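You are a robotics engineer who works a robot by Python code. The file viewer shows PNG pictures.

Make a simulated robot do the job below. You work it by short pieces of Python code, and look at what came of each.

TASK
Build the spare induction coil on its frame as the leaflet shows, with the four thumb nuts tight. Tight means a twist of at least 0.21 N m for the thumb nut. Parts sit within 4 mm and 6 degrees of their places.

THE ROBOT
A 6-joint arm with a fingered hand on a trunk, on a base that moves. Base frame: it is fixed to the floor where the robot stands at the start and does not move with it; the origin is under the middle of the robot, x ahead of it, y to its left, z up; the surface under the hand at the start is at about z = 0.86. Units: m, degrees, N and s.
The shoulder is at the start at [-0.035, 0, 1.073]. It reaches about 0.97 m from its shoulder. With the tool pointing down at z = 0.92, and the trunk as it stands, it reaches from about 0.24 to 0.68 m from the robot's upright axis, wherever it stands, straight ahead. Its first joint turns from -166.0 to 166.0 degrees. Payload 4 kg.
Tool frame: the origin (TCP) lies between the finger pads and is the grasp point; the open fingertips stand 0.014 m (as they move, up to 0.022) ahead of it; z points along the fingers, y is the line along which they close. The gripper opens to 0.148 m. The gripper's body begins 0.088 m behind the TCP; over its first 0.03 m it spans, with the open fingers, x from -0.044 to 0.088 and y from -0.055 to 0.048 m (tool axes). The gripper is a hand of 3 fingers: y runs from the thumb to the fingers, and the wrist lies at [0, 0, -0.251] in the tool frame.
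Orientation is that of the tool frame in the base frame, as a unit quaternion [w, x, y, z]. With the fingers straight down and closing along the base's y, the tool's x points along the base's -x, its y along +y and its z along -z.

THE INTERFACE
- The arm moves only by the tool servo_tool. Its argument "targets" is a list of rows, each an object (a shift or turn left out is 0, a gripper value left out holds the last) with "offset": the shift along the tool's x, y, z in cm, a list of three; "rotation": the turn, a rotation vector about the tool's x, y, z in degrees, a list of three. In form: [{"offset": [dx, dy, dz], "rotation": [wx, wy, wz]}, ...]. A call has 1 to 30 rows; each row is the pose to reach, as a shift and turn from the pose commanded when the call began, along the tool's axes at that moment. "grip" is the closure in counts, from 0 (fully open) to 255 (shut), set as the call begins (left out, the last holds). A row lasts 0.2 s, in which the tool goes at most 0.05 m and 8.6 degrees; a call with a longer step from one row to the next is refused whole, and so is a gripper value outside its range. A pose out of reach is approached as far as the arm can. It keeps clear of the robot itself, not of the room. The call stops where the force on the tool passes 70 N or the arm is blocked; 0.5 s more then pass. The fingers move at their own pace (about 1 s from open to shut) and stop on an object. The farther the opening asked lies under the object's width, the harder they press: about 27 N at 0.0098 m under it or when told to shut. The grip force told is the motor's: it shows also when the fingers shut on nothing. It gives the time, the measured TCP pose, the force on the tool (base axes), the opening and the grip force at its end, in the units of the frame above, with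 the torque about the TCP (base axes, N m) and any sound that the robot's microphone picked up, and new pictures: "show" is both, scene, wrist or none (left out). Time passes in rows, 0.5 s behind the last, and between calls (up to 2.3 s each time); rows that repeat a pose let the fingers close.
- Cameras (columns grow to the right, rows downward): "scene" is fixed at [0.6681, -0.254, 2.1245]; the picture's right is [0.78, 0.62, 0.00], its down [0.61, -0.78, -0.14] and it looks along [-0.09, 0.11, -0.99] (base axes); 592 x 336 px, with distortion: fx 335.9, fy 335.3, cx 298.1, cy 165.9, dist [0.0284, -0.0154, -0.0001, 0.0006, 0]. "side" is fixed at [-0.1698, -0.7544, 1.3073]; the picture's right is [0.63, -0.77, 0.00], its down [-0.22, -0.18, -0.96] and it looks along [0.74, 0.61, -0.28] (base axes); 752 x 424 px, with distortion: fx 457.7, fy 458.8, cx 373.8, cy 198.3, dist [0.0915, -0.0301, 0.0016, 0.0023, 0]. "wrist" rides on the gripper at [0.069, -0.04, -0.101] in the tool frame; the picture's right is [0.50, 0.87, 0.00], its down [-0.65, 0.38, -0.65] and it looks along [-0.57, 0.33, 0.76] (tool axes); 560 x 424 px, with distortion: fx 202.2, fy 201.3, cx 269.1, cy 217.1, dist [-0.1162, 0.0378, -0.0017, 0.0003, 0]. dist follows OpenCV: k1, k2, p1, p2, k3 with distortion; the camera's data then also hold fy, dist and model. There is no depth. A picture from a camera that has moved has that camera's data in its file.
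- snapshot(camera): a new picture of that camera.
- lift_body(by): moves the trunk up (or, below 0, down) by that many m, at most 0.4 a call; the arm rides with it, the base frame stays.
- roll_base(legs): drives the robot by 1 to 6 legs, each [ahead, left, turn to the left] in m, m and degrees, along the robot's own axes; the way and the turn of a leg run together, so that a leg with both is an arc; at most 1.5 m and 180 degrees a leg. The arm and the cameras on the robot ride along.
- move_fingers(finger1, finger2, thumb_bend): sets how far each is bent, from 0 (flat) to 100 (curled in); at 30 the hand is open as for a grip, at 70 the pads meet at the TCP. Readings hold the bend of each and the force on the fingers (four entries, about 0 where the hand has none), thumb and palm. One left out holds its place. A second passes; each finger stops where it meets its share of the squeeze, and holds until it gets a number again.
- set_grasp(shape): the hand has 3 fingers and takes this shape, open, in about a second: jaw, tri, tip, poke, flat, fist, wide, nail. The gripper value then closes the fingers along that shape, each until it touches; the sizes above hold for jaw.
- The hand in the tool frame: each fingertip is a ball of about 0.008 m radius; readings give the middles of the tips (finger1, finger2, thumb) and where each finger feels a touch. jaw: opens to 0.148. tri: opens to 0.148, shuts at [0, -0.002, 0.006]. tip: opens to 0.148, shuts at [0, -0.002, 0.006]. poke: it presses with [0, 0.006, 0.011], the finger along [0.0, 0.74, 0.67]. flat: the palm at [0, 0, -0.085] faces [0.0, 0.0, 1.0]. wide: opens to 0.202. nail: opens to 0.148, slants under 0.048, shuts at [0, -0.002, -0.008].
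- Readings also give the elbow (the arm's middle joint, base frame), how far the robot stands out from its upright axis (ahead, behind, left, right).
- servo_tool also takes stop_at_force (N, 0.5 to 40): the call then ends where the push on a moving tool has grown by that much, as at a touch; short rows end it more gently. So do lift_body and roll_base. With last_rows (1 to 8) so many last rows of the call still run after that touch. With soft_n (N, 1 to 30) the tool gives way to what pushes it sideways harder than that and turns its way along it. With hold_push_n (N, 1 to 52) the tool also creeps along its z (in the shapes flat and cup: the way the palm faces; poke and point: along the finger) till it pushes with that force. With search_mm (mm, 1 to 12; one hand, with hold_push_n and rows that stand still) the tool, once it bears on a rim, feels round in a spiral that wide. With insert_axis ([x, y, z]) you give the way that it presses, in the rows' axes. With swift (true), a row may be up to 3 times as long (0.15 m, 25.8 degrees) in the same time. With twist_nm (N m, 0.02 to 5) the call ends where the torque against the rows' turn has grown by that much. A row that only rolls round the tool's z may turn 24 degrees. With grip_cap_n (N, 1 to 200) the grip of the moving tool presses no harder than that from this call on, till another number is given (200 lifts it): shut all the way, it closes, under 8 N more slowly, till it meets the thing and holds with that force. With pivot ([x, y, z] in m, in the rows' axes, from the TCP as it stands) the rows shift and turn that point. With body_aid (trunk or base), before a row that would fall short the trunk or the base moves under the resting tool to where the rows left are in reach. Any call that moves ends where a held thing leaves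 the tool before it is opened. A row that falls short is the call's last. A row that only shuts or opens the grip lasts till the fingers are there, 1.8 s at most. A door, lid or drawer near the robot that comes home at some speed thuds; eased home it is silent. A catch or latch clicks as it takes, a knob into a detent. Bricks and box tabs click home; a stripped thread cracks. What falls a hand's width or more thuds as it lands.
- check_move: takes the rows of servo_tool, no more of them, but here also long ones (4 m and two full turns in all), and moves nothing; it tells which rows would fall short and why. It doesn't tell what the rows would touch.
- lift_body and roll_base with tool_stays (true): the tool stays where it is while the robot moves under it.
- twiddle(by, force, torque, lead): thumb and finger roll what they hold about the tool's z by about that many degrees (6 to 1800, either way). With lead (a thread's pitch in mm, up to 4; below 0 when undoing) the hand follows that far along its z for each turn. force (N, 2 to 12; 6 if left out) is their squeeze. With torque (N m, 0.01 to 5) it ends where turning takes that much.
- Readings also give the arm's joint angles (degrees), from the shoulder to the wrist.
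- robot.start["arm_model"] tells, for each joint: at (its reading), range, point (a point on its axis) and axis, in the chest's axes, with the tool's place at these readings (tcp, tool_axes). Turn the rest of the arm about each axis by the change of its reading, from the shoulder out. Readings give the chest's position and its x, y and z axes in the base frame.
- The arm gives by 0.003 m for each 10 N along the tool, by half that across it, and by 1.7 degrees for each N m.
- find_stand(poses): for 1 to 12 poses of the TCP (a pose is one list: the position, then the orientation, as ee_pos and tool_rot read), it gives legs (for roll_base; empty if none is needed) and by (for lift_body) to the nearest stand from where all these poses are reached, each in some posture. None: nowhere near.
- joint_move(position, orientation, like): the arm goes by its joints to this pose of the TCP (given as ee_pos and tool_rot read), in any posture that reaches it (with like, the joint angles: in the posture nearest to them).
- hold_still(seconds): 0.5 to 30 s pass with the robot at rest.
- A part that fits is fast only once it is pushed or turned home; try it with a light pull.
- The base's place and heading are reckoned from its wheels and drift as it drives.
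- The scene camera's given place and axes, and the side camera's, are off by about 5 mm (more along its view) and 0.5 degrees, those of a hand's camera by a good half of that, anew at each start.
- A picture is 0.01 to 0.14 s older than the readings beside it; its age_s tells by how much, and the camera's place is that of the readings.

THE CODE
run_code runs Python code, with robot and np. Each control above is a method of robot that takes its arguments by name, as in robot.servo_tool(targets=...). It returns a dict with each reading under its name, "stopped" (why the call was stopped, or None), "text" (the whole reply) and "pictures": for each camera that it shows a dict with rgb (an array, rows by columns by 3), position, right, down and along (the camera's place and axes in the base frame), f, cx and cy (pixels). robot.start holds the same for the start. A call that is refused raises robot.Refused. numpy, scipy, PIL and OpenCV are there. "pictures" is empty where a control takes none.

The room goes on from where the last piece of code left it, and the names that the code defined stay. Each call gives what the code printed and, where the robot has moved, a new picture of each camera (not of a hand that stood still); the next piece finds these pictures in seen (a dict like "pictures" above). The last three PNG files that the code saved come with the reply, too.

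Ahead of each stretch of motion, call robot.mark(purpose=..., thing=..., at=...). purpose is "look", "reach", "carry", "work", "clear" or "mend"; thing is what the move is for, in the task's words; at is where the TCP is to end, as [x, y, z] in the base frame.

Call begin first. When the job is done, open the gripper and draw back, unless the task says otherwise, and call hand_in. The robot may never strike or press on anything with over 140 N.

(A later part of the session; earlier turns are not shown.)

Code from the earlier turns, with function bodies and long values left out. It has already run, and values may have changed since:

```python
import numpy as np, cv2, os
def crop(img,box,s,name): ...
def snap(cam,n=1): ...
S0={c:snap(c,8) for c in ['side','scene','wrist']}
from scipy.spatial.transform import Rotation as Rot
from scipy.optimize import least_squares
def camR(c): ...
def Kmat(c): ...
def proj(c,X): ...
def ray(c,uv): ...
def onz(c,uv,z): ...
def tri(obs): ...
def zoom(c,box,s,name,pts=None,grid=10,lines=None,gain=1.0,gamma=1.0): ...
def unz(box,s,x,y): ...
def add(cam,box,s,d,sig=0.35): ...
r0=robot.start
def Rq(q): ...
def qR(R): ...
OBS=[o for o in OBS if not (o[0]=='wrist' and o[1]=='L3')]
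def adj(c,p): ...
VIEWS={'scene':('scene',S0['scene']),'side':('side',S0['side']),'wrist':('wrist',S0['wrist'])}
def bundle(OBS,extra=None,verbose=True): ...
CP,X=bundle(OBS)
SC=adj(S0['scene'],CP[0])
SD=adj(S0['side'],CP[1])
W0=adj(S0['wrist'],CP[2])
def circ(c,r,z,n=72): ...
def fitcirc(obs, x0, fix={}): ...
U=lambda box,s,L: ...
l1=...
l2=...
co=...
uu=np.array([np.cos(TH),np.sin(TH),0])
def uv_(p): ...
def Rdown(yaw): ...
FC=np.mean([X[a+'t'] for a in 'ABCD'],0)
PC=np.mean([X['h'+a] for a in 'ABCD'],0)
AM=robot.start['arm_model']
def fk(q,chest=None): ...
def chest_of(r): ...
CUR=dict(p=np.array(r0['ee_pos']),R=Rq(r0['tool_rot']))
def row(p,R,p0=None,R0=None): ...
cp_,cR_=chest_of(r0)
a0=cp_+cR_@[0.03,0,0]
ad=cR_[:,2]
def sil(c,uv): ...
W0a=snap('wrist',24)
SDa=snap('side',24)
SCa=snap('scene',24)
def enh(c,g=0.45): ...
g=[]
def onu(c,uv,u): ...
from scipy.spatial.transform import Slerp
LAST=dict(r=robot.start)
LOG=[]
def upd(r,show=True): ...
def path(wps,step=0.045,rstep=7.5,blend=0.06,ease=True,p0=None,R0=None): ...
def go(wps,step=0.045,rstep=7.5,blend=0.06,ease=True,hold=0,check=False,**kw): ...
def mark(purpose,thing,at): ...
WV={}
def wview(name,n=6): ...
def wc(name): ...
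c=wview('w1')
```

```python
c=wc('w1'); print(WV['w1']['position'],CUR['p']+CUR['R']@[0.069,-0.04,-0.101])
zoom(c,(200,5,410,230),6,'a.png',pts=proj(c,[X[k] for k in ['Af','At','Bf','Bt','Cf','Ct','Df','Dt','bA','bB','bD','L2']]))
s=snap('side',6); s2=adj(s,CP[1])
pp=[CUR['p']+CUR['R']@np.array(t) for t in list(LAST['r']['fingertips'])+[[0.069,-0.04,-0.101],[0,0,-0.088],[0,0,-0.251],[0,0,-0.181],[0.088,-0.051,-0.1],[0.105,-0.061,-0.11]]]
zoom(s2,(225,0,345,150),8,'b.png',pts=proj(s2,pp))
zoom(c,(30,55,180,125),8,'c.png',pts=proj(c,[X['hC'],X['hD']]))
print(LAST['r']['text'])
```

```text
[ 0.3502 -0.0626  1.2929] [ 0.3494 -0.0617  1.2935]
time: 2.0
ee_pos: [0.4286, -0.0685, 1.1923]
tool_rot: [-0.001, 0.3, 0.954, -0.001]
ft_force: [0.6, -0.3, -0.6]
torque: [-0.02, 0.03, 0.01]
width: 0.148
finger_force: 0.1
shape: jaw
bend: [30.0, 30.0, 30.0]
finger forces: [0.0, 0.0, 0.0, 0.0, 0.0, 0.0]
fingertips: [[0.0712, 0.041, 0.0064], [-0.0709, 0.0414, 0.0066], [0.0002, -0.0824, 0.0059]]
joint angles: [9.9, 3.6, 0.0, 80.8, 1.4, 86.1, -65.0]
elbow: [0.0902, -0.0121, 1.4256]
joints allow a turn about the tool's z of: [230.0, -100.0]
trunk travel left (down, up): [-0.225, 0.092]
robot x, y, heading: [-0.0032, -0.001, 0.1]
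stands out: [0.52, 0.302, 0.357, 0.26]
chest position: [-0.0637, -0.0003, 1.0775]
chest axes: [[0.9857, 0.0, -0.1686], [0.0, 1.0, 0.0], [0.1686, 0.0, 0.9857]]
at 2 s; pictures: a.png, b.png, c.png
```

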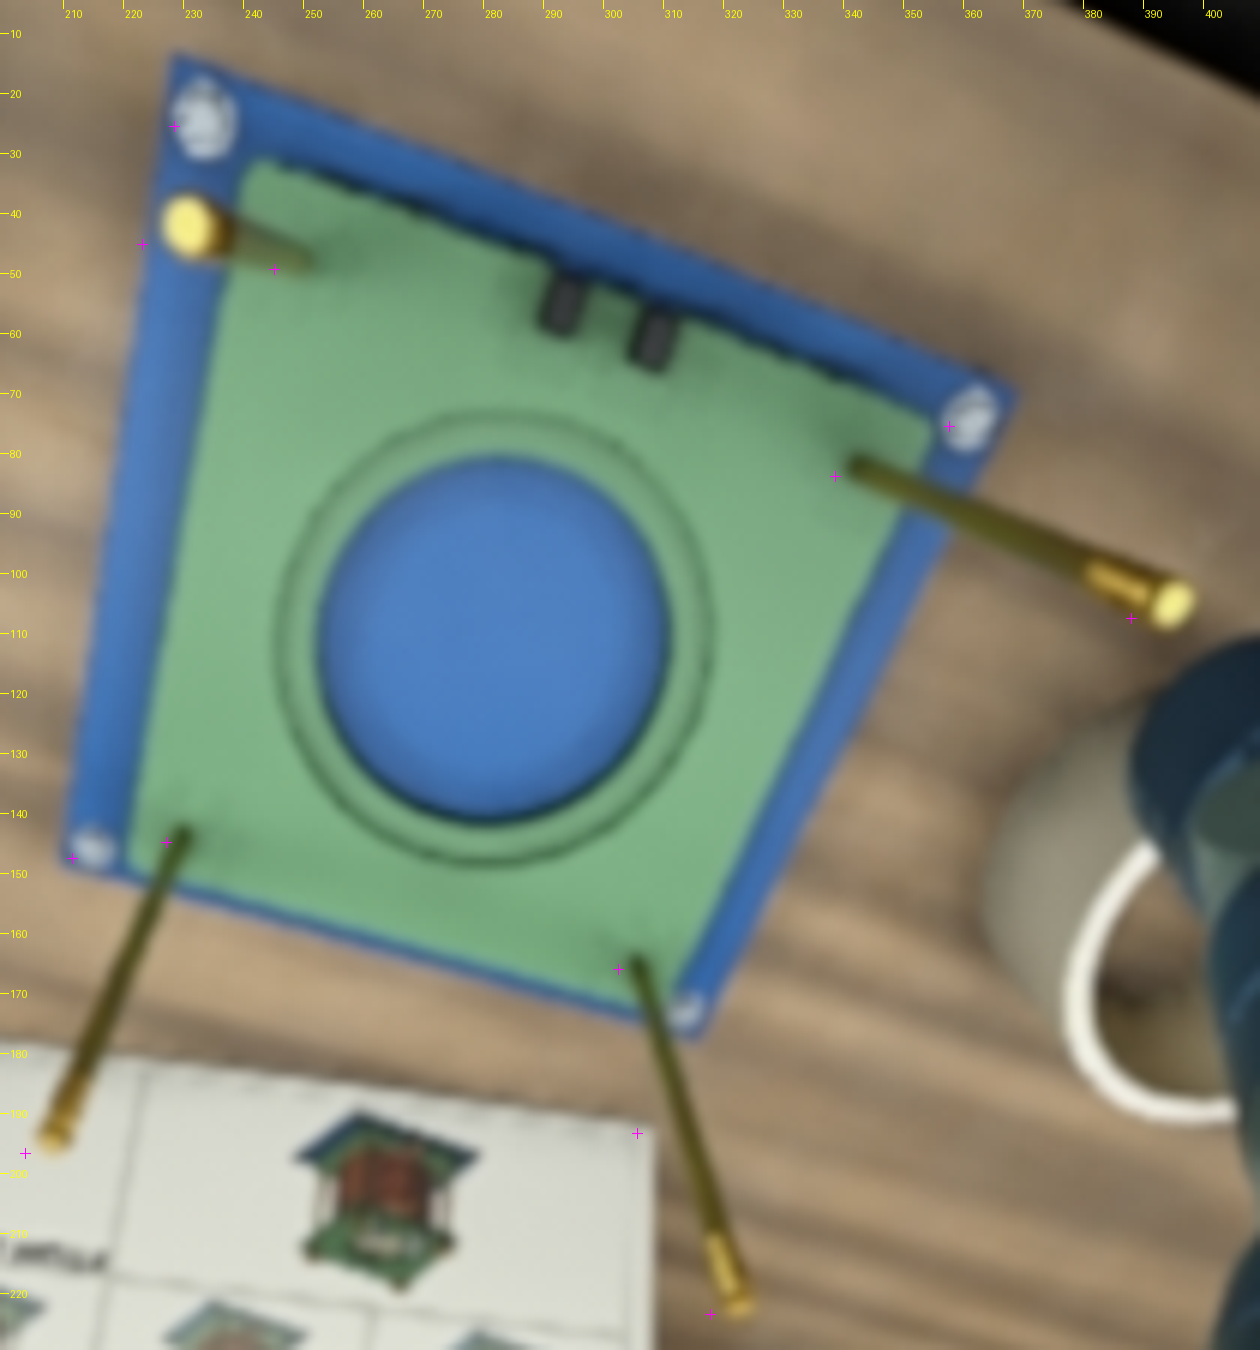

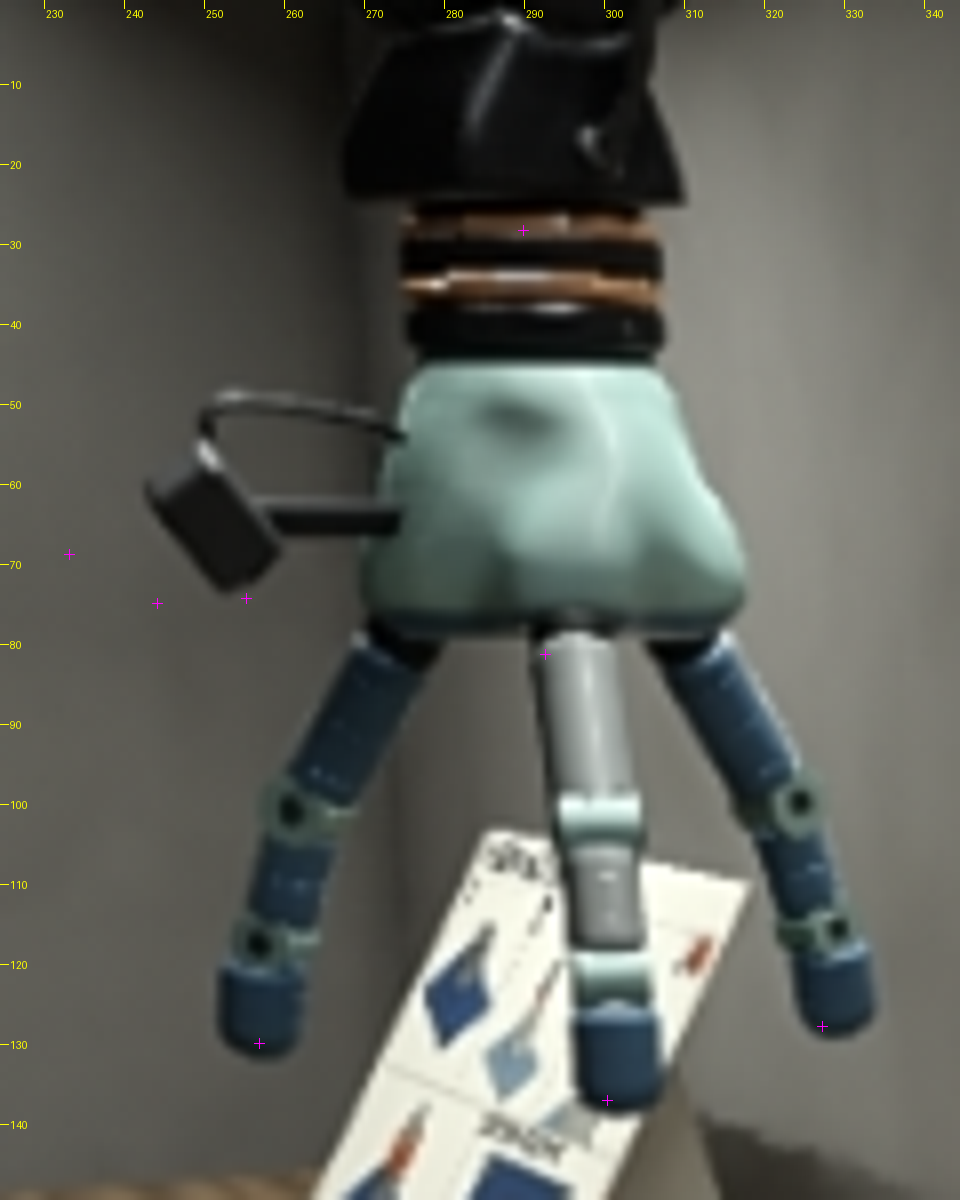

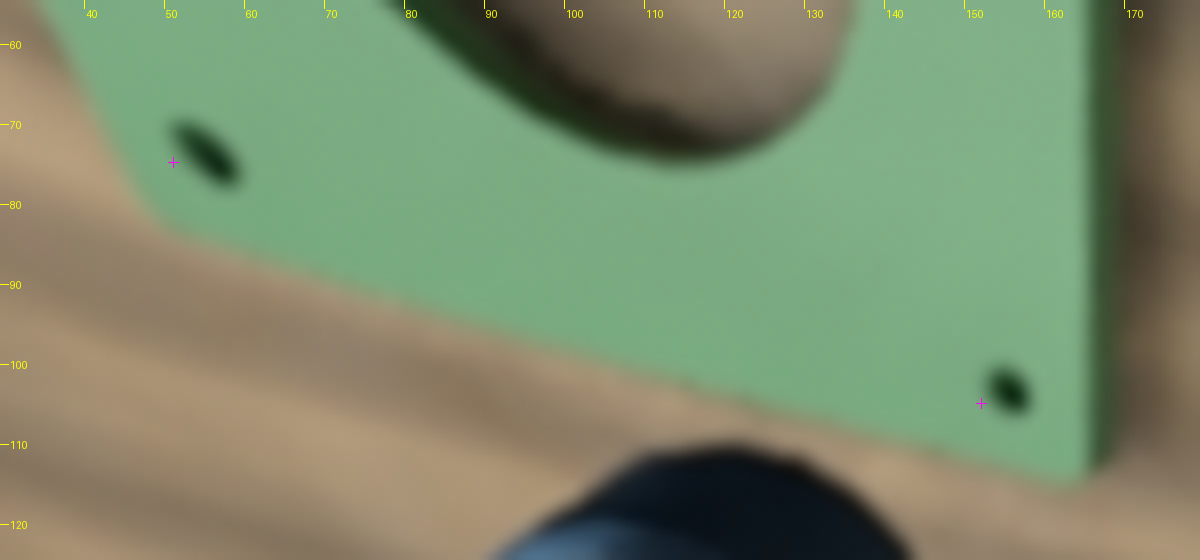

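```python
add('w1',(200,5),6,dict(At=(187,226),Bt=(1173,604),Ct=(739,1306),Dt=(52,1140),Af=(302,263),Bf=(856,466),Cf=(638,964),Df=(182,836),bA=(204,119),bB=(969,418),bC=(684,1010),bD=(91,849),L2=(654,1128)),0.4)
add('w1',(30,55),8,dict(hD=(207,155),hC=(1009,391)),0.3)
add('w1',(0,0),2.6,dict(L1=(794,838),L4=(361,447),lb=(941,618),lt=(983,708)),0.7)
VIEWS['side1']=('side',s)
def bundle(OBS,extra=None,verbose=True,vs=(0.0005,0.08),known=()):
    names=sorted(n for n in set(o[1] for o in OBS) if sum(o[1]==n for o in OBS)>1)
    X0=np.array([tri([(VIEWS[c][1],uv) for c,k,uv,s in OBS if k==n])[0] for n in names])
    ci={'scene':0,'side':1,'wrist':2}
    sp=np.array([[.004,.004,.008]+[np.radians(.45)]*3]*2+[[.0025,.0025,.004]+[np.radians(.3)]*3])
    idx={n:i for i,n in enumerate(names)}
    byv={}
    for c,k,uv,s in OBS:
        if k in idx: byv.setdefault(c,[]).append((idx[k],uv,s))
    wv=[v for v in byv if VIEWS[v][0]=='wrist']; nw=len(wv); o=18+6*nw
    sv=np.array([vs[0]]*3+[np.radians(vs[1])]*3)
    def res(x,det=False):
        cp=x[:18].reshape(3,6); vp=x[18:o].reshape(-1,6); X=x[o:].reshape(-1,3); r=[(cp/sp).ravel(),(vp/sv).ravel()]; D={}
        for v,L in byv.items():
            cam=adj(VIEWS[v][1],cp[ci[VIEWS[v][0]]]+(vp[wv.index(v)] if v in wv else 0))
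            e=proj(cam,X[[l[0] for l in L]])-np.array([l[1] for l in L]); D[v]=np.round(np.sqrt((e**2).mean()),2)
            r.append((e/np.array([l[2] for l in L])[:,None]).ravel())
        for cn,P,uv,s in known:
            e=proj(adj(VIEWS[cn][1],cp[ci[cn]]),P)[0]-uv; r.append(e/s); D.setdefault('known',[]).append(np.round(e,1))
        G=lambda n:X[idx[n]]
        e=[]
        for a in 'ABCD': e+=list((G(a+'t')-G(a+'f'))[:2]/0.0003)
        for grp in (['At','Bt','Ct','Dt'],['Af','Bf','Cf','Df'],['hA','hB','hC','hD','sA','sB'],['bA','bB','bD'],['n1','n2','n3','n4']):
            z=np.array([G(n)[2] for n in grp]); e+=list((z-z.mean())/0.0003)
        if extra: e+=list(extra(G))
        r.append(np.array(e))
        return D if det else np.concatenate(r)
    s=least_squares(res,np.r_[np.zeros(o),X0.ravel()],x_scale=0.001,loss='soft_l1',f_scale=2)
    cp=s.x[:18].reshape(3,6); X=dict(zip(names,s.x[o:].reshape(-1,3)))
    cov=np.linalg.inv(s.jac.T@s.jac); sd=np.sqrt(np.diag(cov))
    if verbose:
        print('cost',s.cost,len(s.fun),res(s.x,True)); print(np.c_[cp[:,:3]*1000,np.degrees(cp[:,3:])])
        vp=s.x[18:o].reshape(-1,6); print(wv); print(np.c_[vp[:,:3]*1000,np.degrees(vp[:,3:])])
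        for i,n in enumerate(names):
            if n in ('At','Ct','Af','hA','hC','n1','n2','n3','n4','lb','lt','L2','L3','L4','L1') or verbose==2: print(n,X[n],np.round(sd[o+3*i:o+3+3*i]*1000,1))
    return cp,X
CP,X=bundle(OBS)
```

```text
cost 29.01715433419476 263 {'scene': np.float64(0.16), 'side': np.float64(0.21), 'wrist': np.float64(0.3), 'w1': np.float64(0.25)}
[[ 3.2642 -3.9025 -4.8606 -0.4212  0.023  -0.2533]
 [ 3.16    3.5275 -6.0379 -0.1323  0.1604 -0.045 ]
 [ 0.9139  3.2734  5.7877  0.0548 -0.0187  0.115 ]]
['wrist', 'w1']
[[ 0.2506 -0.0718  0.0685 -0.0027 -0.0333 -0.0095]
 [-0.2117  0.1843  0.0049  0.0066  0.0319  0.0177]]
Af [ 0.3449 -0.0951  0.8905] [2.4 1.8 3.6]
At [ 0.3449 -0.0952  1.0743] [2.4 1.8 3.2]
Ct [ 0.5575 -0.0026  1.0742] [2.1 2.1 3.2]
L1 [ 0.792  -0.0245  1.1263] [2.7 2.4 3.5]
L2 [0.6469 0.0105 0.8648] [2.5 2.4 4.1]
L3 [ 0.6951 -0.4336  1.1264] [1.9 1.8 3.3]
L4 [ 0.5489 -0.3987  0.8661] [2.  1.6 3.8]
hA [ 0.1941 -0.3699  0.8941] [2.6 1.8 3.5]
hC [ 0.4069 -0.2769  0.8942] [2.1 1.5 3.5]
lb [0.8202 0.1835 0.868 ] [3.  3.4 4.3]
lt [0.8191 0.1829 0.9973] [2.9 3.2 3.8]
n1 [0.7939 0.3868 0.8769] [3.3 4.2 3.8]
n2 [ 0.6434 -0.4841  0.877 ] [2.  1.7 3.7]
n3 [ 0.6304 -0.57    0.877 ] [2.1 1.9 3.7]
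n4 [ 0.821  -0.3641  0.8769] [2.3 1.8 3.7]
at 2 s; pictures: none, as the robot has not moved
```

```python
def refresh():
    global SC,SD,W0,FC,PC,l1,l2,co
    SC=adj(S0['scene'],CP[0]); SD=adj(S0['side'],CP[1]); W0=adj(S0['wrist'],CP[2])
    FC=np.mean([X[a+'t'] for a in 'ABCD'],0); PC=np.mean([X['h'+a] for a in 'ABCD'],0)
    l1,e=fitcirc([(SC,U((315,45),10,[(143,545),(310,387),(480,545),(315,709)])),(SD,U((230,160),8,[(92,425),(300,355),(482,400),(270,464)])),(W0,U((185,0),5,[(778,1283),(890,1208),(960,1245),(850,1322)])),(wc('w1'),U((200,5),6,[(1077,1000),(1110,895),(1190,1110)]))],[0.55,0.19,0.06,0.95]);print('l1',l1,e)
    l2,e=fitcirc([(SC,U((315,45),10,[(631,275),(795,127),(968,285),(805,441)])),(SD,U((230,160),8,[(310,250),(170,220),(100,303)])),(W0,U((185,0),5,[(878,1408),(990,1353),(930,1433)]))],[0.6,0.37,0.06,0.95]);print('l2',l2,e)
    co,e=fitcirc([(SC,U((390,90),10,[(298,780),(525,572),(743,790),(525,1003)]))],[0.9,0.15,0.07,1.0],fix={3:X['lt'][2]});print('co',co,e)
    print('FC',FC,'PC',PC)
refresh()
mark('reach','first liner',[l1[0],l1[1],0.92])
go([([0.50,0.13,1.17],Rdown(42)),([l1[0],l1[1],1.10],Rdown(38.5)),([l1[0],l1[1],1.00],Rdown(38.5))],hold=1)
c=wview('w2'); c=wc('w2')
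zoom(c,(0,0,560,424),2.6,'a.png',grid=20,lines=[proj(c,circ(l1,l1[2]+d,l1[3])) for d in (-.0035,.0035)]+[proj(c,circ(l2,l2[2]+d,l2[3])) for d in (-.0035,.0035)],pts=proj(c,[X[k] for k in ['Af','Bf','Cf','Df','bA','bB','bD','L2','n1','lb','lt']]))
```

```text
l1 [0.54   0.196  0.0621 0.9407] [-0.18 -0.09  0.14 -0.02 -0.09 -0.16  0.29 -0.26  0.26 -0.27  0.27  0.49 -0.2   0.35 -0.56]
l2 [0.6224 0.3891 0.0617 0.9412] [ 0.28  0.03  0.09 -0.09 -0.08 -0.34  0.02  0.15 -0.5   0.05]
co [0.9486 0.1791 0.0743 0.9973] [ 0.07 -0.07  0.08 -0.08  0.  ]
FC [ 0.451  -0.0489  1.0743] PC [ 0.3005 -0.3234  0.8941]
t 4.7 p [0.5417, 0.1951, 0.9984] yaw 38.41 z-axis [ 0.0053  0.0019 -1.    ] F [-0.2, 0.1, -0.5] T [0.04, 0.0, -0.03] w 0.148 gf 0.0 stop None
   q [-19.9, 30.9, 0.0, 70.4, -3.6, 69.2, -17.5] bend [30.0, 30.0, 30.0] ff [0.1, 0.0, 0.1, 0.1, 0.1, 0.1]
   >> joints allow a turn about the tool's z of: [190.0, -150.0]
at 5 s; pictures: scene, wrist, side, a.png
```

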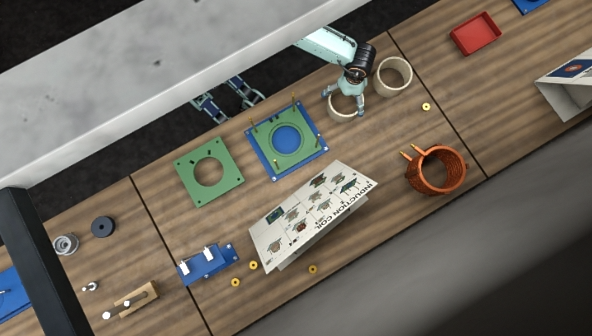

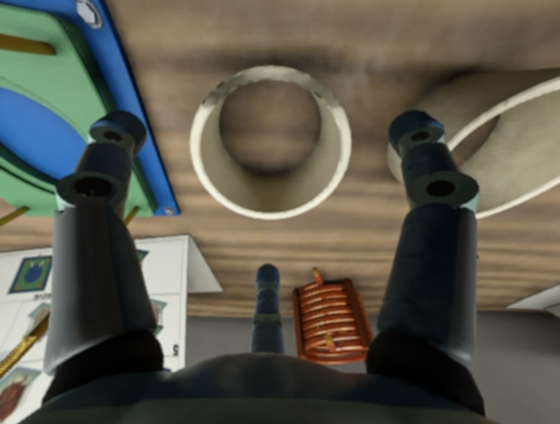

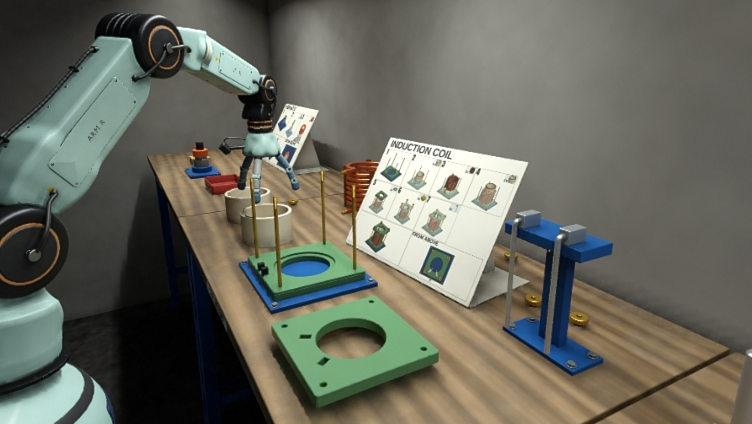

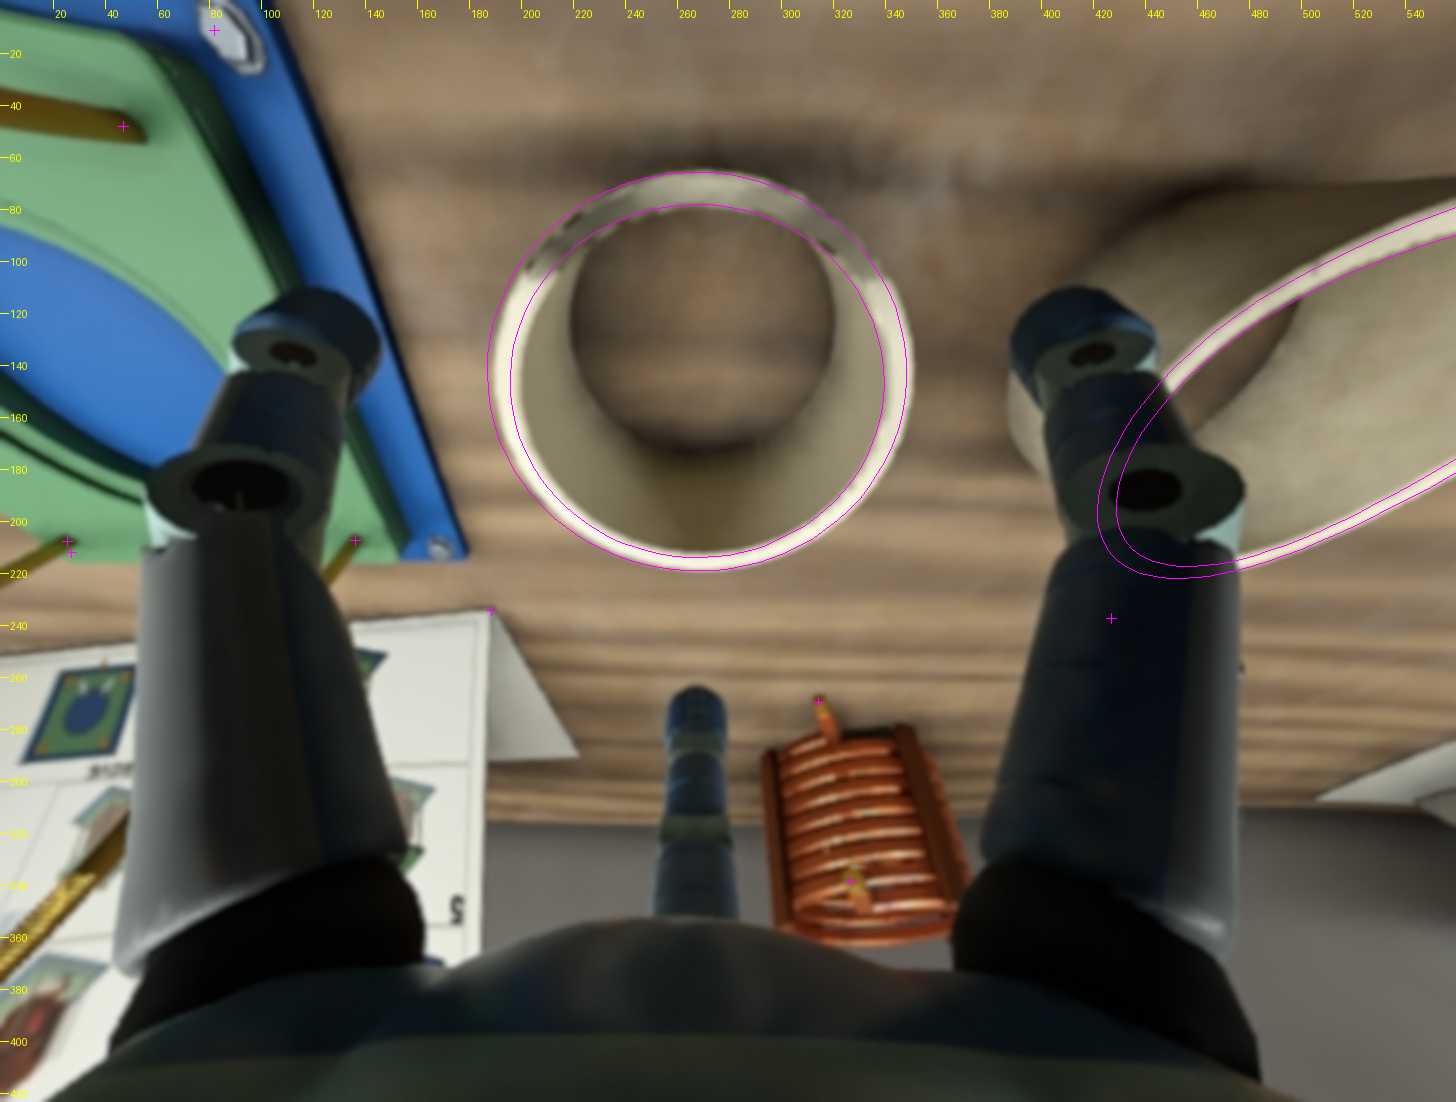

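```python
from scipy.ndimage import map_coordinates, gaussian_filter
def gray(c,w=(0.33,0.34,0.33)): return (c['f64'] if 'f64' in c else c['rgb'].astype(float))@np.array(w)
def edges(c,P3,rng=3,pol=0,w=(0.33,0.34,0.33),thr=4,tang=None):
    g=gaussian_filter(gray(c,w),0.6); p=proj(c,P3)
    t=np.gradient(p,axis=0) if tang is None else proj(c,P3+tang*1e-3)-p
    t/=np.linalg.norm(t,axis=1,keepdims=True); n=np.c_[t[:,1],-t[:,0]]
    s=np.arange(-rng,rng+0.01,0.1); out=[]
    for i in range(len(p)):
        q=p[i]+s[:,None]*n[i]
        if q.min()<1 or q[:,0].max()>g.shape[1]-2 or q[:,1].max()>g.shape[0]-2: continue
        v=map_coordinates(g,[q[:,1]+0.5*n[i,1],q[:,0]+0.5*n[i,0]],order=3,prefilter=True)-map_coordinates(g,[q[:,1]-0.5*n[i,1],q[:,0]-0.5*n[i,0]],order=3)
        v=np.abs(v) if pol==0 else v*pol
        j=np.argmax(v)
        if v[j]>thr and 0<j<len(s)-1: out.append((i,q[j],n[i],v[j]))
    return out
def arc(c,r,z,a0=0,a1=360,n=48):
    a=np.radians(np.linspace(a0,a1,n)); return np.c_[c[0]+r*np.cos(a),c[1]+r*np.sin(a),np.full(n,z)]
def edgefit(items,x0,fix={},iters=2,rng=3,prior={},verbose=True):
    # items: (cam, fn(x)->3D points, polarity, weights)
    x=np.array(x0,float)
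    for it in range(iters):
        E=[edges(c,f(x),rng if it==0 else min(rng,2),pol,w) for c,f,pol,w in items]
        def res(x):
            r=[]
            for (c,f,pol,w),e in zip(items,E):
                if not e: continue
                p=proj(c,f(x)); r+= [(p[i]-q)@n for i,q,n,v in e]
            r+=[(x[k]-v)/1e-6 for k,v in fix.items()]+[(x[k]-v[0])/v[1]*0.3 for k,v in prior.items()]
            return np.array(r)
        s=least_squares(res,x,x_scale=0.001,loss='cauchy',f_scale=0.4); x=s.x
    if verbose: print('edges',[len(e) for e in E],'median',np.round(np.median(np.abs(s.fun)),2),'x',np.round(x,5))
    return x
GW=(0.33,0.34,0.33)
add('w2',(0,0),2.6,dict(bC=(439,547),L2=(492,610),lb=(820,700),lt=(853,878),Bf=(134,127),Cf=(358,539),Df=(68,541)),0.8)
add('w2',(0,0),2.6,dict(bB=(226,30)),2.0)
c=wc('w2')
x=edgefit([(c,lambda x:arc(x,x[2],x[4]),0,GW),(c,lambda x:arc(x,x[3],x[4]),0,GW)],[l1[0]+0.001,l1[1]+0.002,l1[2]+.0035,l1[2]-.0035,l1[3]],fix={4:l1[3]})
for nm,cam in (('w1',wc('w1')),('sd',SD),('sc',SC),('w0',W0)):
    edgefit([(cam,lambda x:arc(x,x[2],x[4]),0,GW),(cam,lambda x:arc(x,x[3],x[4]),0,GW)],[l1[0],l1[1],l1[2]+.0035,l1[2]-.0035,l1[3]],fix={4:l1[3]},rng=1.2)
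L1c=x
CP,X=bundle(OBS); refresh()
c=wc('w2')
x=edgefit([(c,lambda x:arc(x,x[2],x[4]),0,GW),(c,lambda x:arc(x,x[3],x[4]),0,GW)],L1c,fix={4:l1[3]}); L1c=x
```

```text
edges [43, 45] median 0.11 x [0.5404 0.1981 0.0654 0.0573 0.9407]
edges [25, 23] median 0.07 x [0.5399 0.1963 0.0661 0.057  0.9407]
edges [38, 35] median 0.18 x [0.5393 0.1946 0.0663 0.0567 0.9407]
edges [48, 48] median 0.01 x [0.5411 0.1962 0.066  0.0576 0.9407]
edges [48, 48] median 0.15 x [0.5419 0.1966 0.0685 0.0554 0.9407]
cost 31.626874571062498 285 {'scene': np.float64(0.17), 'side': np.float64(0.21), 'wrist': np.float64(0.3), 'w1': np.float64(0.27), 'w2': np.float64(0.45)}
[[ 3.4033 -3.7831 -7.7259 -0.4463  0.0151 -0.2689]
 [ 2.5872  4.3094 -9.0787 -0.1142  0.1538 -0.07  ]
 [ 1.3011  2.889   5.085   0.003  -0.0567  0.0794]]
['wrist', 'w1', 'w2']
[[ 0.1929 -0.1017  0.0288 -0.0043 -0.0189 -0.0085]
 [-0.078   0.1482  0.1274  0.0147  0.041   0.0083]
 [-0.0614  0.0547 -0.0885 -0.0102 -0.0252  0.0058]]
Af [ 0.344  -0.0944  0.8889] [2.1 1.6 3.1]
At [ 0.344  -0.0945  1.0734] [2.1 1.6 3. ]
Ct [ 0.5574 -0.0015  1.0733] [1.8 1.5 3. ]
L1 [ 0.7928 -0.0236  1.1255] [2.3 1.8 3.3]
L2 [0.6469 0.0114 0.8634] [1.9 1.6 3.4]
L3 [ 0.6953 -0.4342  1.1255] [1.7 1.5 3.2]
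L4 [ 0.5486 -0.3991  0.8643] [1.8 1.4 3.3]
hA [ 0.1926 -0.37    0.8925] [2.2 1.8 3.1]
hC [ 0.4061 -0.2768  0.8926] [1.9 1.4 3.1]
lb [0.8212 0.1855 0.8658] [2.3 2.  3.6]
lt [0.8202 0.185  0.9953] [2.2 1.9 3.3]
n1 [0.7947 0.3894 0.875 ] [2.6 2.8 3.3]
n2 [ 0.6434 -0.4848  0.8751] [1.8 1.4 3.3]
n3 [ 0.6304 -0.571   0.8751] [1.8 1.5 3.3]
n4 [ 0.8217 -0.3644  0.8751] [1.7 1.5 3.3]
l1 [0.5399 0.1979 0.0623 0.9393] [-0.15 -0.09  0.12 -0.   -0.11 -0.2   0.32 -0.23  0.23 -0.26  0.31  0.46 -0.21  0.32 -0.51]
l2 [0.6226 0.3917 0.0619 0.9396] [ 0.28  0.03  0.09 -0.08 -0.05 -0.34  0.01  0.12 -0.5   0.03]
co [0.9501 0.181  0.0747 0.9953] [ 0.07 -0.08  0.07 -0.07 -0.  ]
FC [ 0.4506 -0.0479  1.0734] PC [ 0.2993 -0.3234  0.8925]
edges [43, 45] median 0.11 x [0.5405 0.1986 0.0661 0.0579 0.9393]
at 5 s; pictures: none, as the robot has not moved
```

```python
tgt=np.array([L1c[0],L1c[1],0.929])
mark('reach','first liner',tgt)
go([(tgt,Rdown(38.5))],step=0.03)
print(LAST['r']['ft_force'])
r=upd(robot.servo_tool(targets=[{}],grip=255,grip_cap_n=25))
print(r['fingertips'])
c=wview('w3'); c=wc('w3')
zoom(c,(0,0,560,424),2.6,'a.png',grid=20,lines=[proj(c,circ(L1c,rr,L1c[4])) for rr in L1c[2:4]])
s=adj(snap('side',4),CP[1]); zoom(s,(210,140,330,260),8,'b.png')
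```

```text
t 6.0 p [0.5396, 0.1992, 0.9293] yaw 38.56 z-axis [-0.0035 -0.0027 -1.    ] F [0.2, 0.0, 0.4] T [0.0, 0.0, -0.01] w 0.148 gf 0.0 stop None
   q [-20.0, 35.2, 0.0, 74.7, -4.0, 61.2, -16.8] bend [30.0, 30.0, 30.0] ff [0.0, 0.0, 0.0, 0.1, 0.0, 0.1]
   >> joints allow a turn about the tool's z of: [190.0, -150.0]
[0.2, 0.0, 0.4]
t 7.5 p [0.5398, 0.1993, 0.9296] yaw 38.56 z-axis [-0.0017 -0.0036 -1.    ] F [0.6, -0.2, 0.2] T [0.04, 0.01, 0.02] w 0.1296 gf 24.9 stop None
   q [-20.0, 35.2, 0.0, 74.6, -4.0, 61.3, -16.8] bend [38.0, 34.0, 35.0] ff [17.6, 18.2, 0.0, 0.0, 17.7, 0.1]
   >> mean force: [0.22, -0.1, 0.04]
   >> touch: [[0.0537, 0.0306, 0.007], [-0.0603, 0.0342, 0.0028], [0.0, -0.0646, 0.0033]]
   >> joints allow a turn about the tool's z of: [190.0, -150.0]
[[0.0591, 0.0344, 0.0068], [-0.064, 0.0367, 0.0067], [-0.0001, -0.0695, 0.0066]]
at 7 s; pictures: scene, wrist, side, a.png, b.png
```

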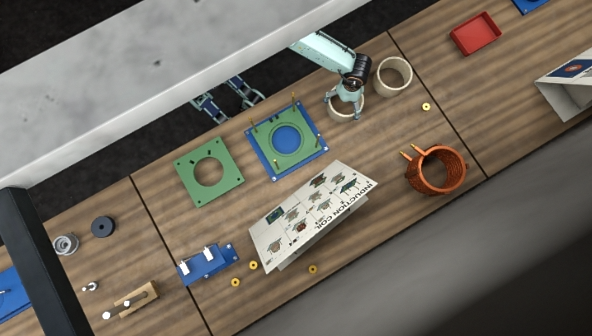

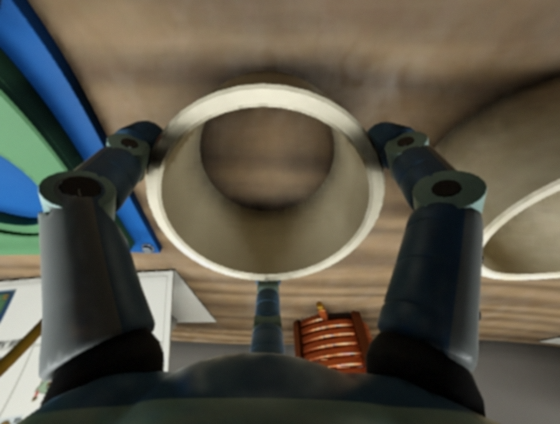

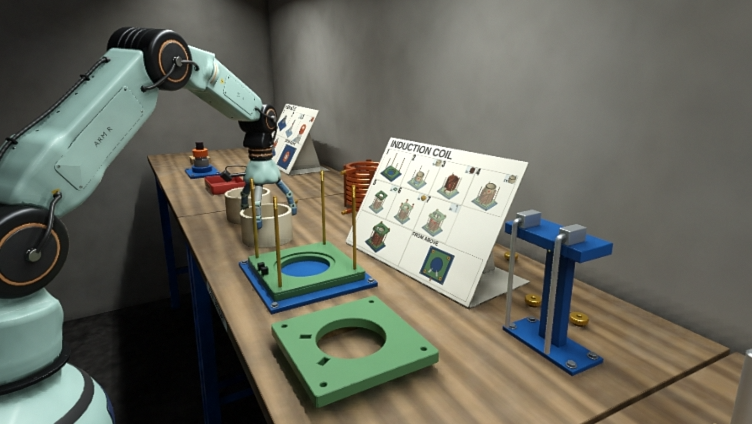

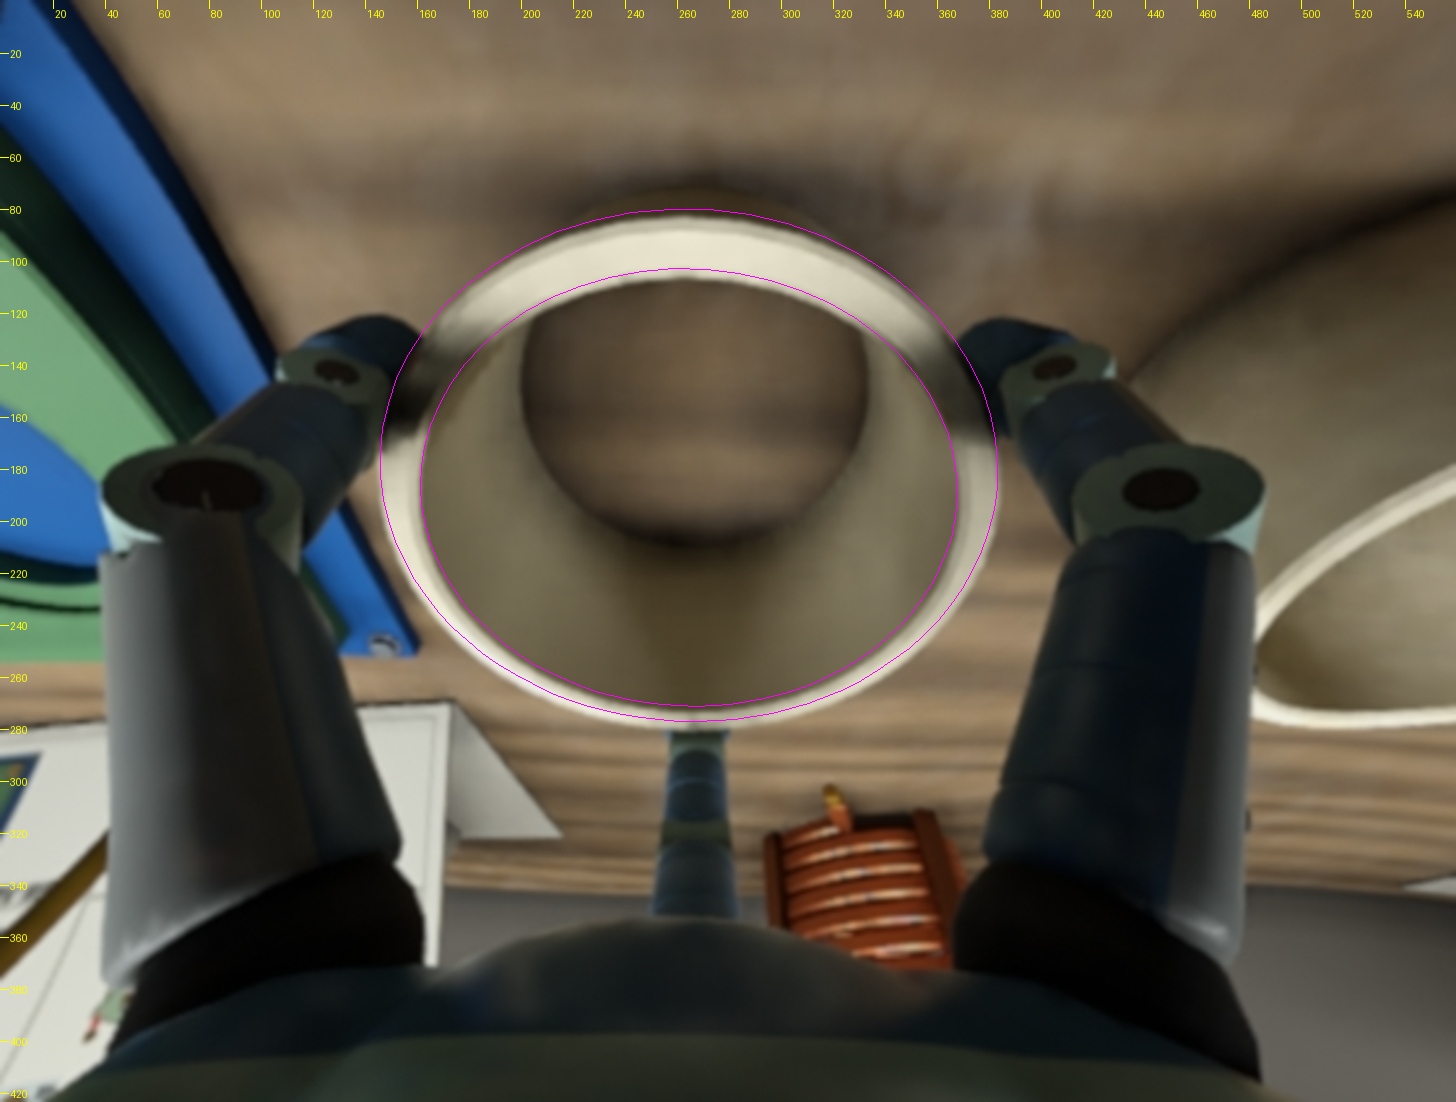

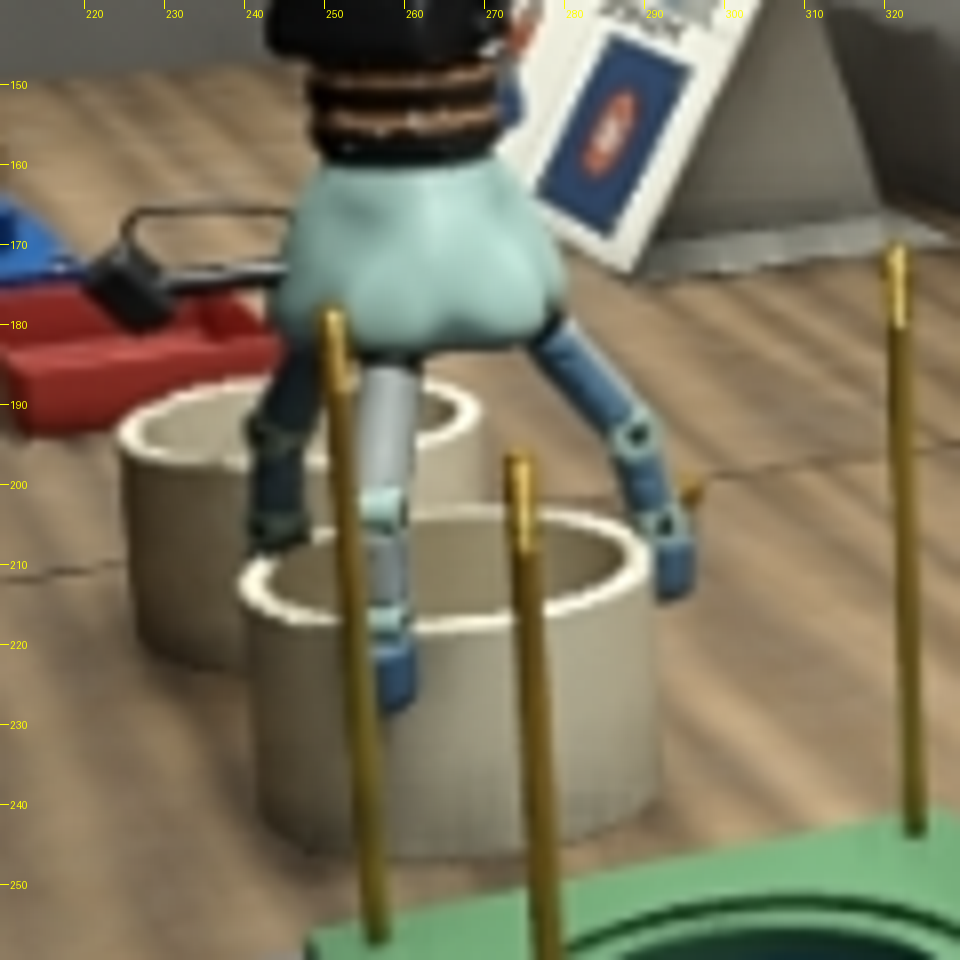

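```python
def circ3(T):
    T=np.asarray(T)[:,:2]; s=np.linalg.solve(np.c_[2*T,np.ones(3)],(T**2).sum(1)); return s[:2],np.sqrt(s[2]+s[:2]@s[:2])
print(circ3(LAST['r']['fingertips']),circ3([[0.0537, 0.0306], [-0.0603, 0.0342], [0.0, -0.0646]]))
# camera in tool frame (nominal), from the views
def cam_in_tool(c):
    return c['R'].T@(c['position']-c['ee']), camR(c)@c['R']
for k in WV: print(k,*cam_in_tool(WV[k]))
c=wc('w3')
x=edgefit([(c,lambda x:arc(x,x[2],x[4],n=90),0,GW),(c,lambda x:arc(x,x[3],x[4],n=90),0,GW)],L1c+[0.0015,0,0,0,0],fix={2:0.0655},rng=3)
print('tool',CUR['R'].T@(np.array([x[0],x[1],x[4]])-CUR['p']))
c2=wc('w2')
x=edgefit([(cc,lambda x:arc(x,x[2],x[4],n=90),0,GW) for cc in (c,c2)]+[(cc,lambda x:arc(x,x[3],x[4],n=90),0,GW) for cc in (c,c2)],x,rng=3)
zoom(c,(130,60,400,300),5,'a.png',grid=20,lines=[proj(c,circ(x,rr,x[4])) for rr in x[2:4]])
```

```text
(array([-0.0031,  0.001 ]), np.float64(0.07058557731341623)) (array([-0.0043,  0.0006]), np.float64(0.0653158269916104))
w1 [ 0.0678 -0.0403 -0.1004] [[ 0.5012  0.8653  0.0028]
 [-0.6548  0.3814 -0.6526]
 [-0.5658  0.3252  0.7577]]
w2 [ 0.0699 -0.0402 -0.0999] [[ 0.5001  0.8659 -0.0009]
 [-0.655   0.3776 -0.6545]
 [-0.5664  0.3279  0.7561]]
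w3 [ 0.0689 -0.0384 -0.101 ] [[ 0.4983  0.867   0.0009]
 [-0.6562  0.3778 -0.6532]
 [-0.5667  0.3249  0.7572]]
edges [83, 89] median 0.24 x [0.5408 0.1988 0.0655 0.0573 0.942 ]
tool [-0.0011  0.0004 -0.0124]
edges [84, 89, 89, 81] median 0.3 x [0.5388 0.1996 0.0636 0.0556 0.9446]
at 7 s; pictures: a.png
```

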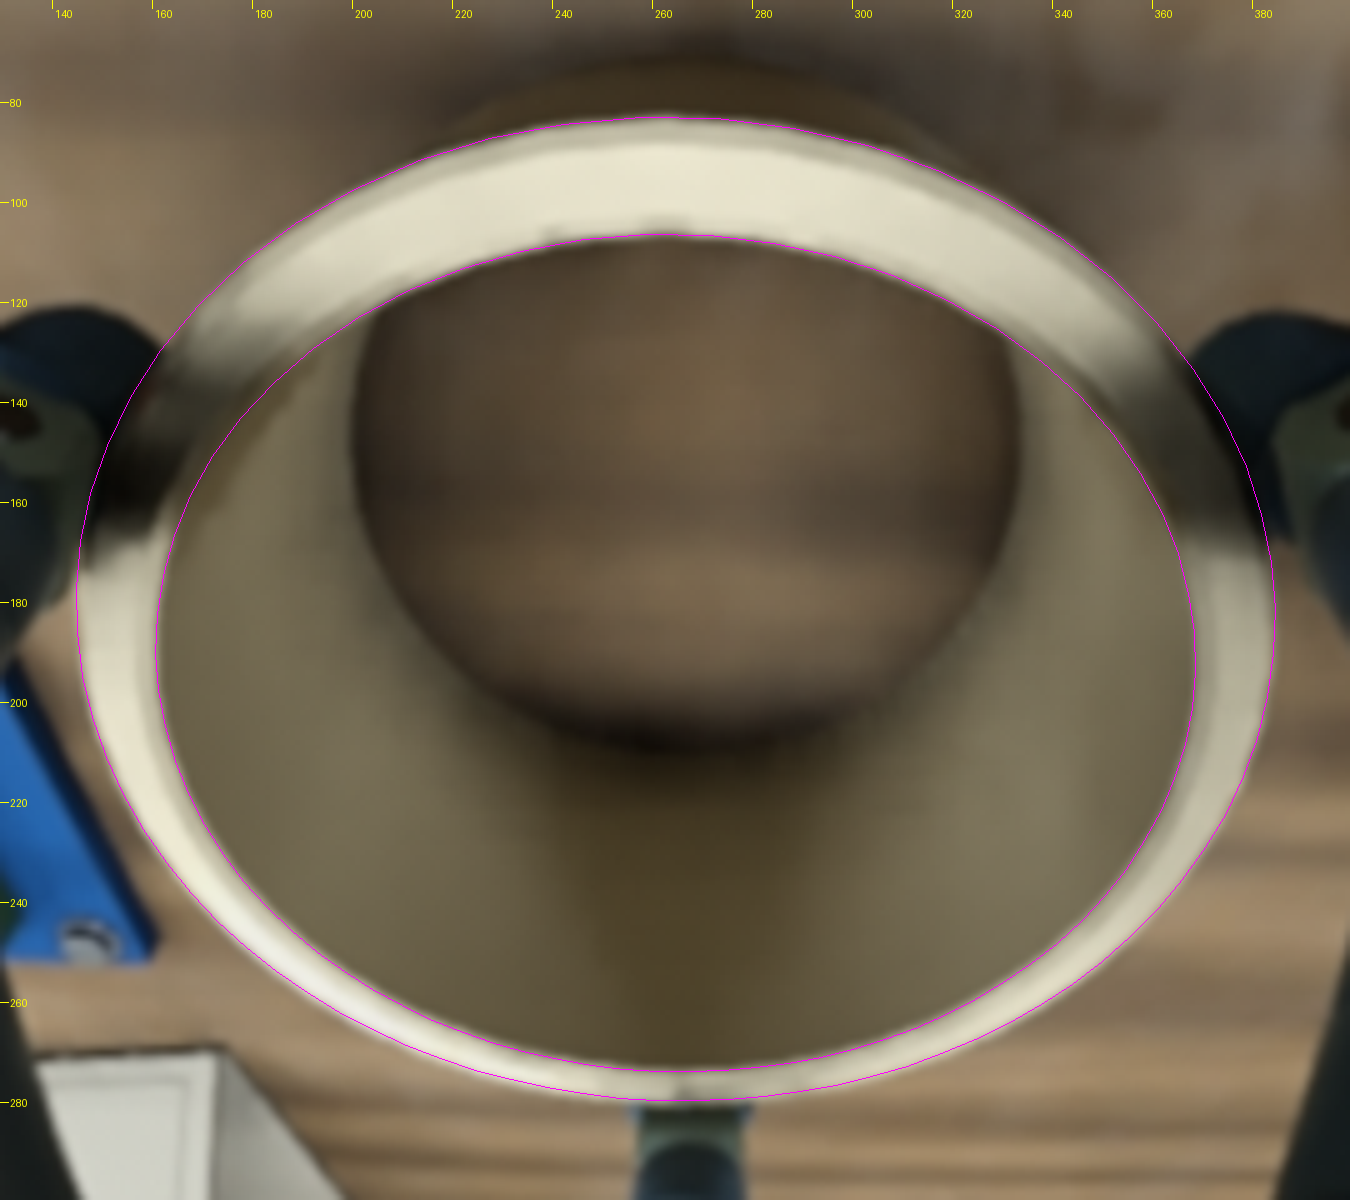

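```python
R=Rdown(38.5); off=R@np.array([-0.0025,0.0005,0])
p0=CUR['p'].copy(); t=np.array([FC[0],FC[1],0])-off
mark('carry','first liner',t+[0,0,0.952])
go([([p0[0],p0[1],1.175],R),(t+[0,0,1.175],R),(t+[0,0,0.973],R)],blend=0.05,hold=1)
print(LAST['r']['fingertips'])
c=wview('w4'); c=wc('w4')
zoom(c,(0,0,560,424),2.6,'a.png',grid=20,lines=[proj(c,circ(FC,0.0678,X['Af'][2])),proj(c,circ(FC,0.0551,X['Af'][2]-0.005))],pts=proj(c,[X[k] for k in ['Af','Bf','Cf','Df','bA','bB','bC','bD','L2']]))
s=adj(snap('side',4),CP[1]); zoom(s,(230,160,390,320),7,'b.png')
```

```text
t 11.4 p [0.4474, -0.0483, 0.9721] yaw 38.41 z-axis [-0.0009  0.0027 -1.    ] F [-0.5, -0.4, -6.0] T [-0.02, 0.04, 0.0] w 0.127 gf 25.4 stop None
   q [6.0, 14.2, 0.0, 103.1, 1.5, 53.1, -45.3] bend [38.0, 35.0, 36.0] ff [21.4, 22.4, 0.0, 0.1, 25.3, 0.0]
   >> touch: [[0.0544, 0.0309, 0.0068], [-0.0594, 0.0346, 0.0058], [-0.0003, -0.0655, 0.0025]]
   >> joints allow a turn about the tool's z of: [210.0, -120.0]
[[0.0579, 0.0337, 0.0067], [-0.0634, 0.0361, 0.0069], [-0.0001, -0.0695, 0.0066]]
at 11 s; pictures: scene, wrist, side, a.png, b.png
```

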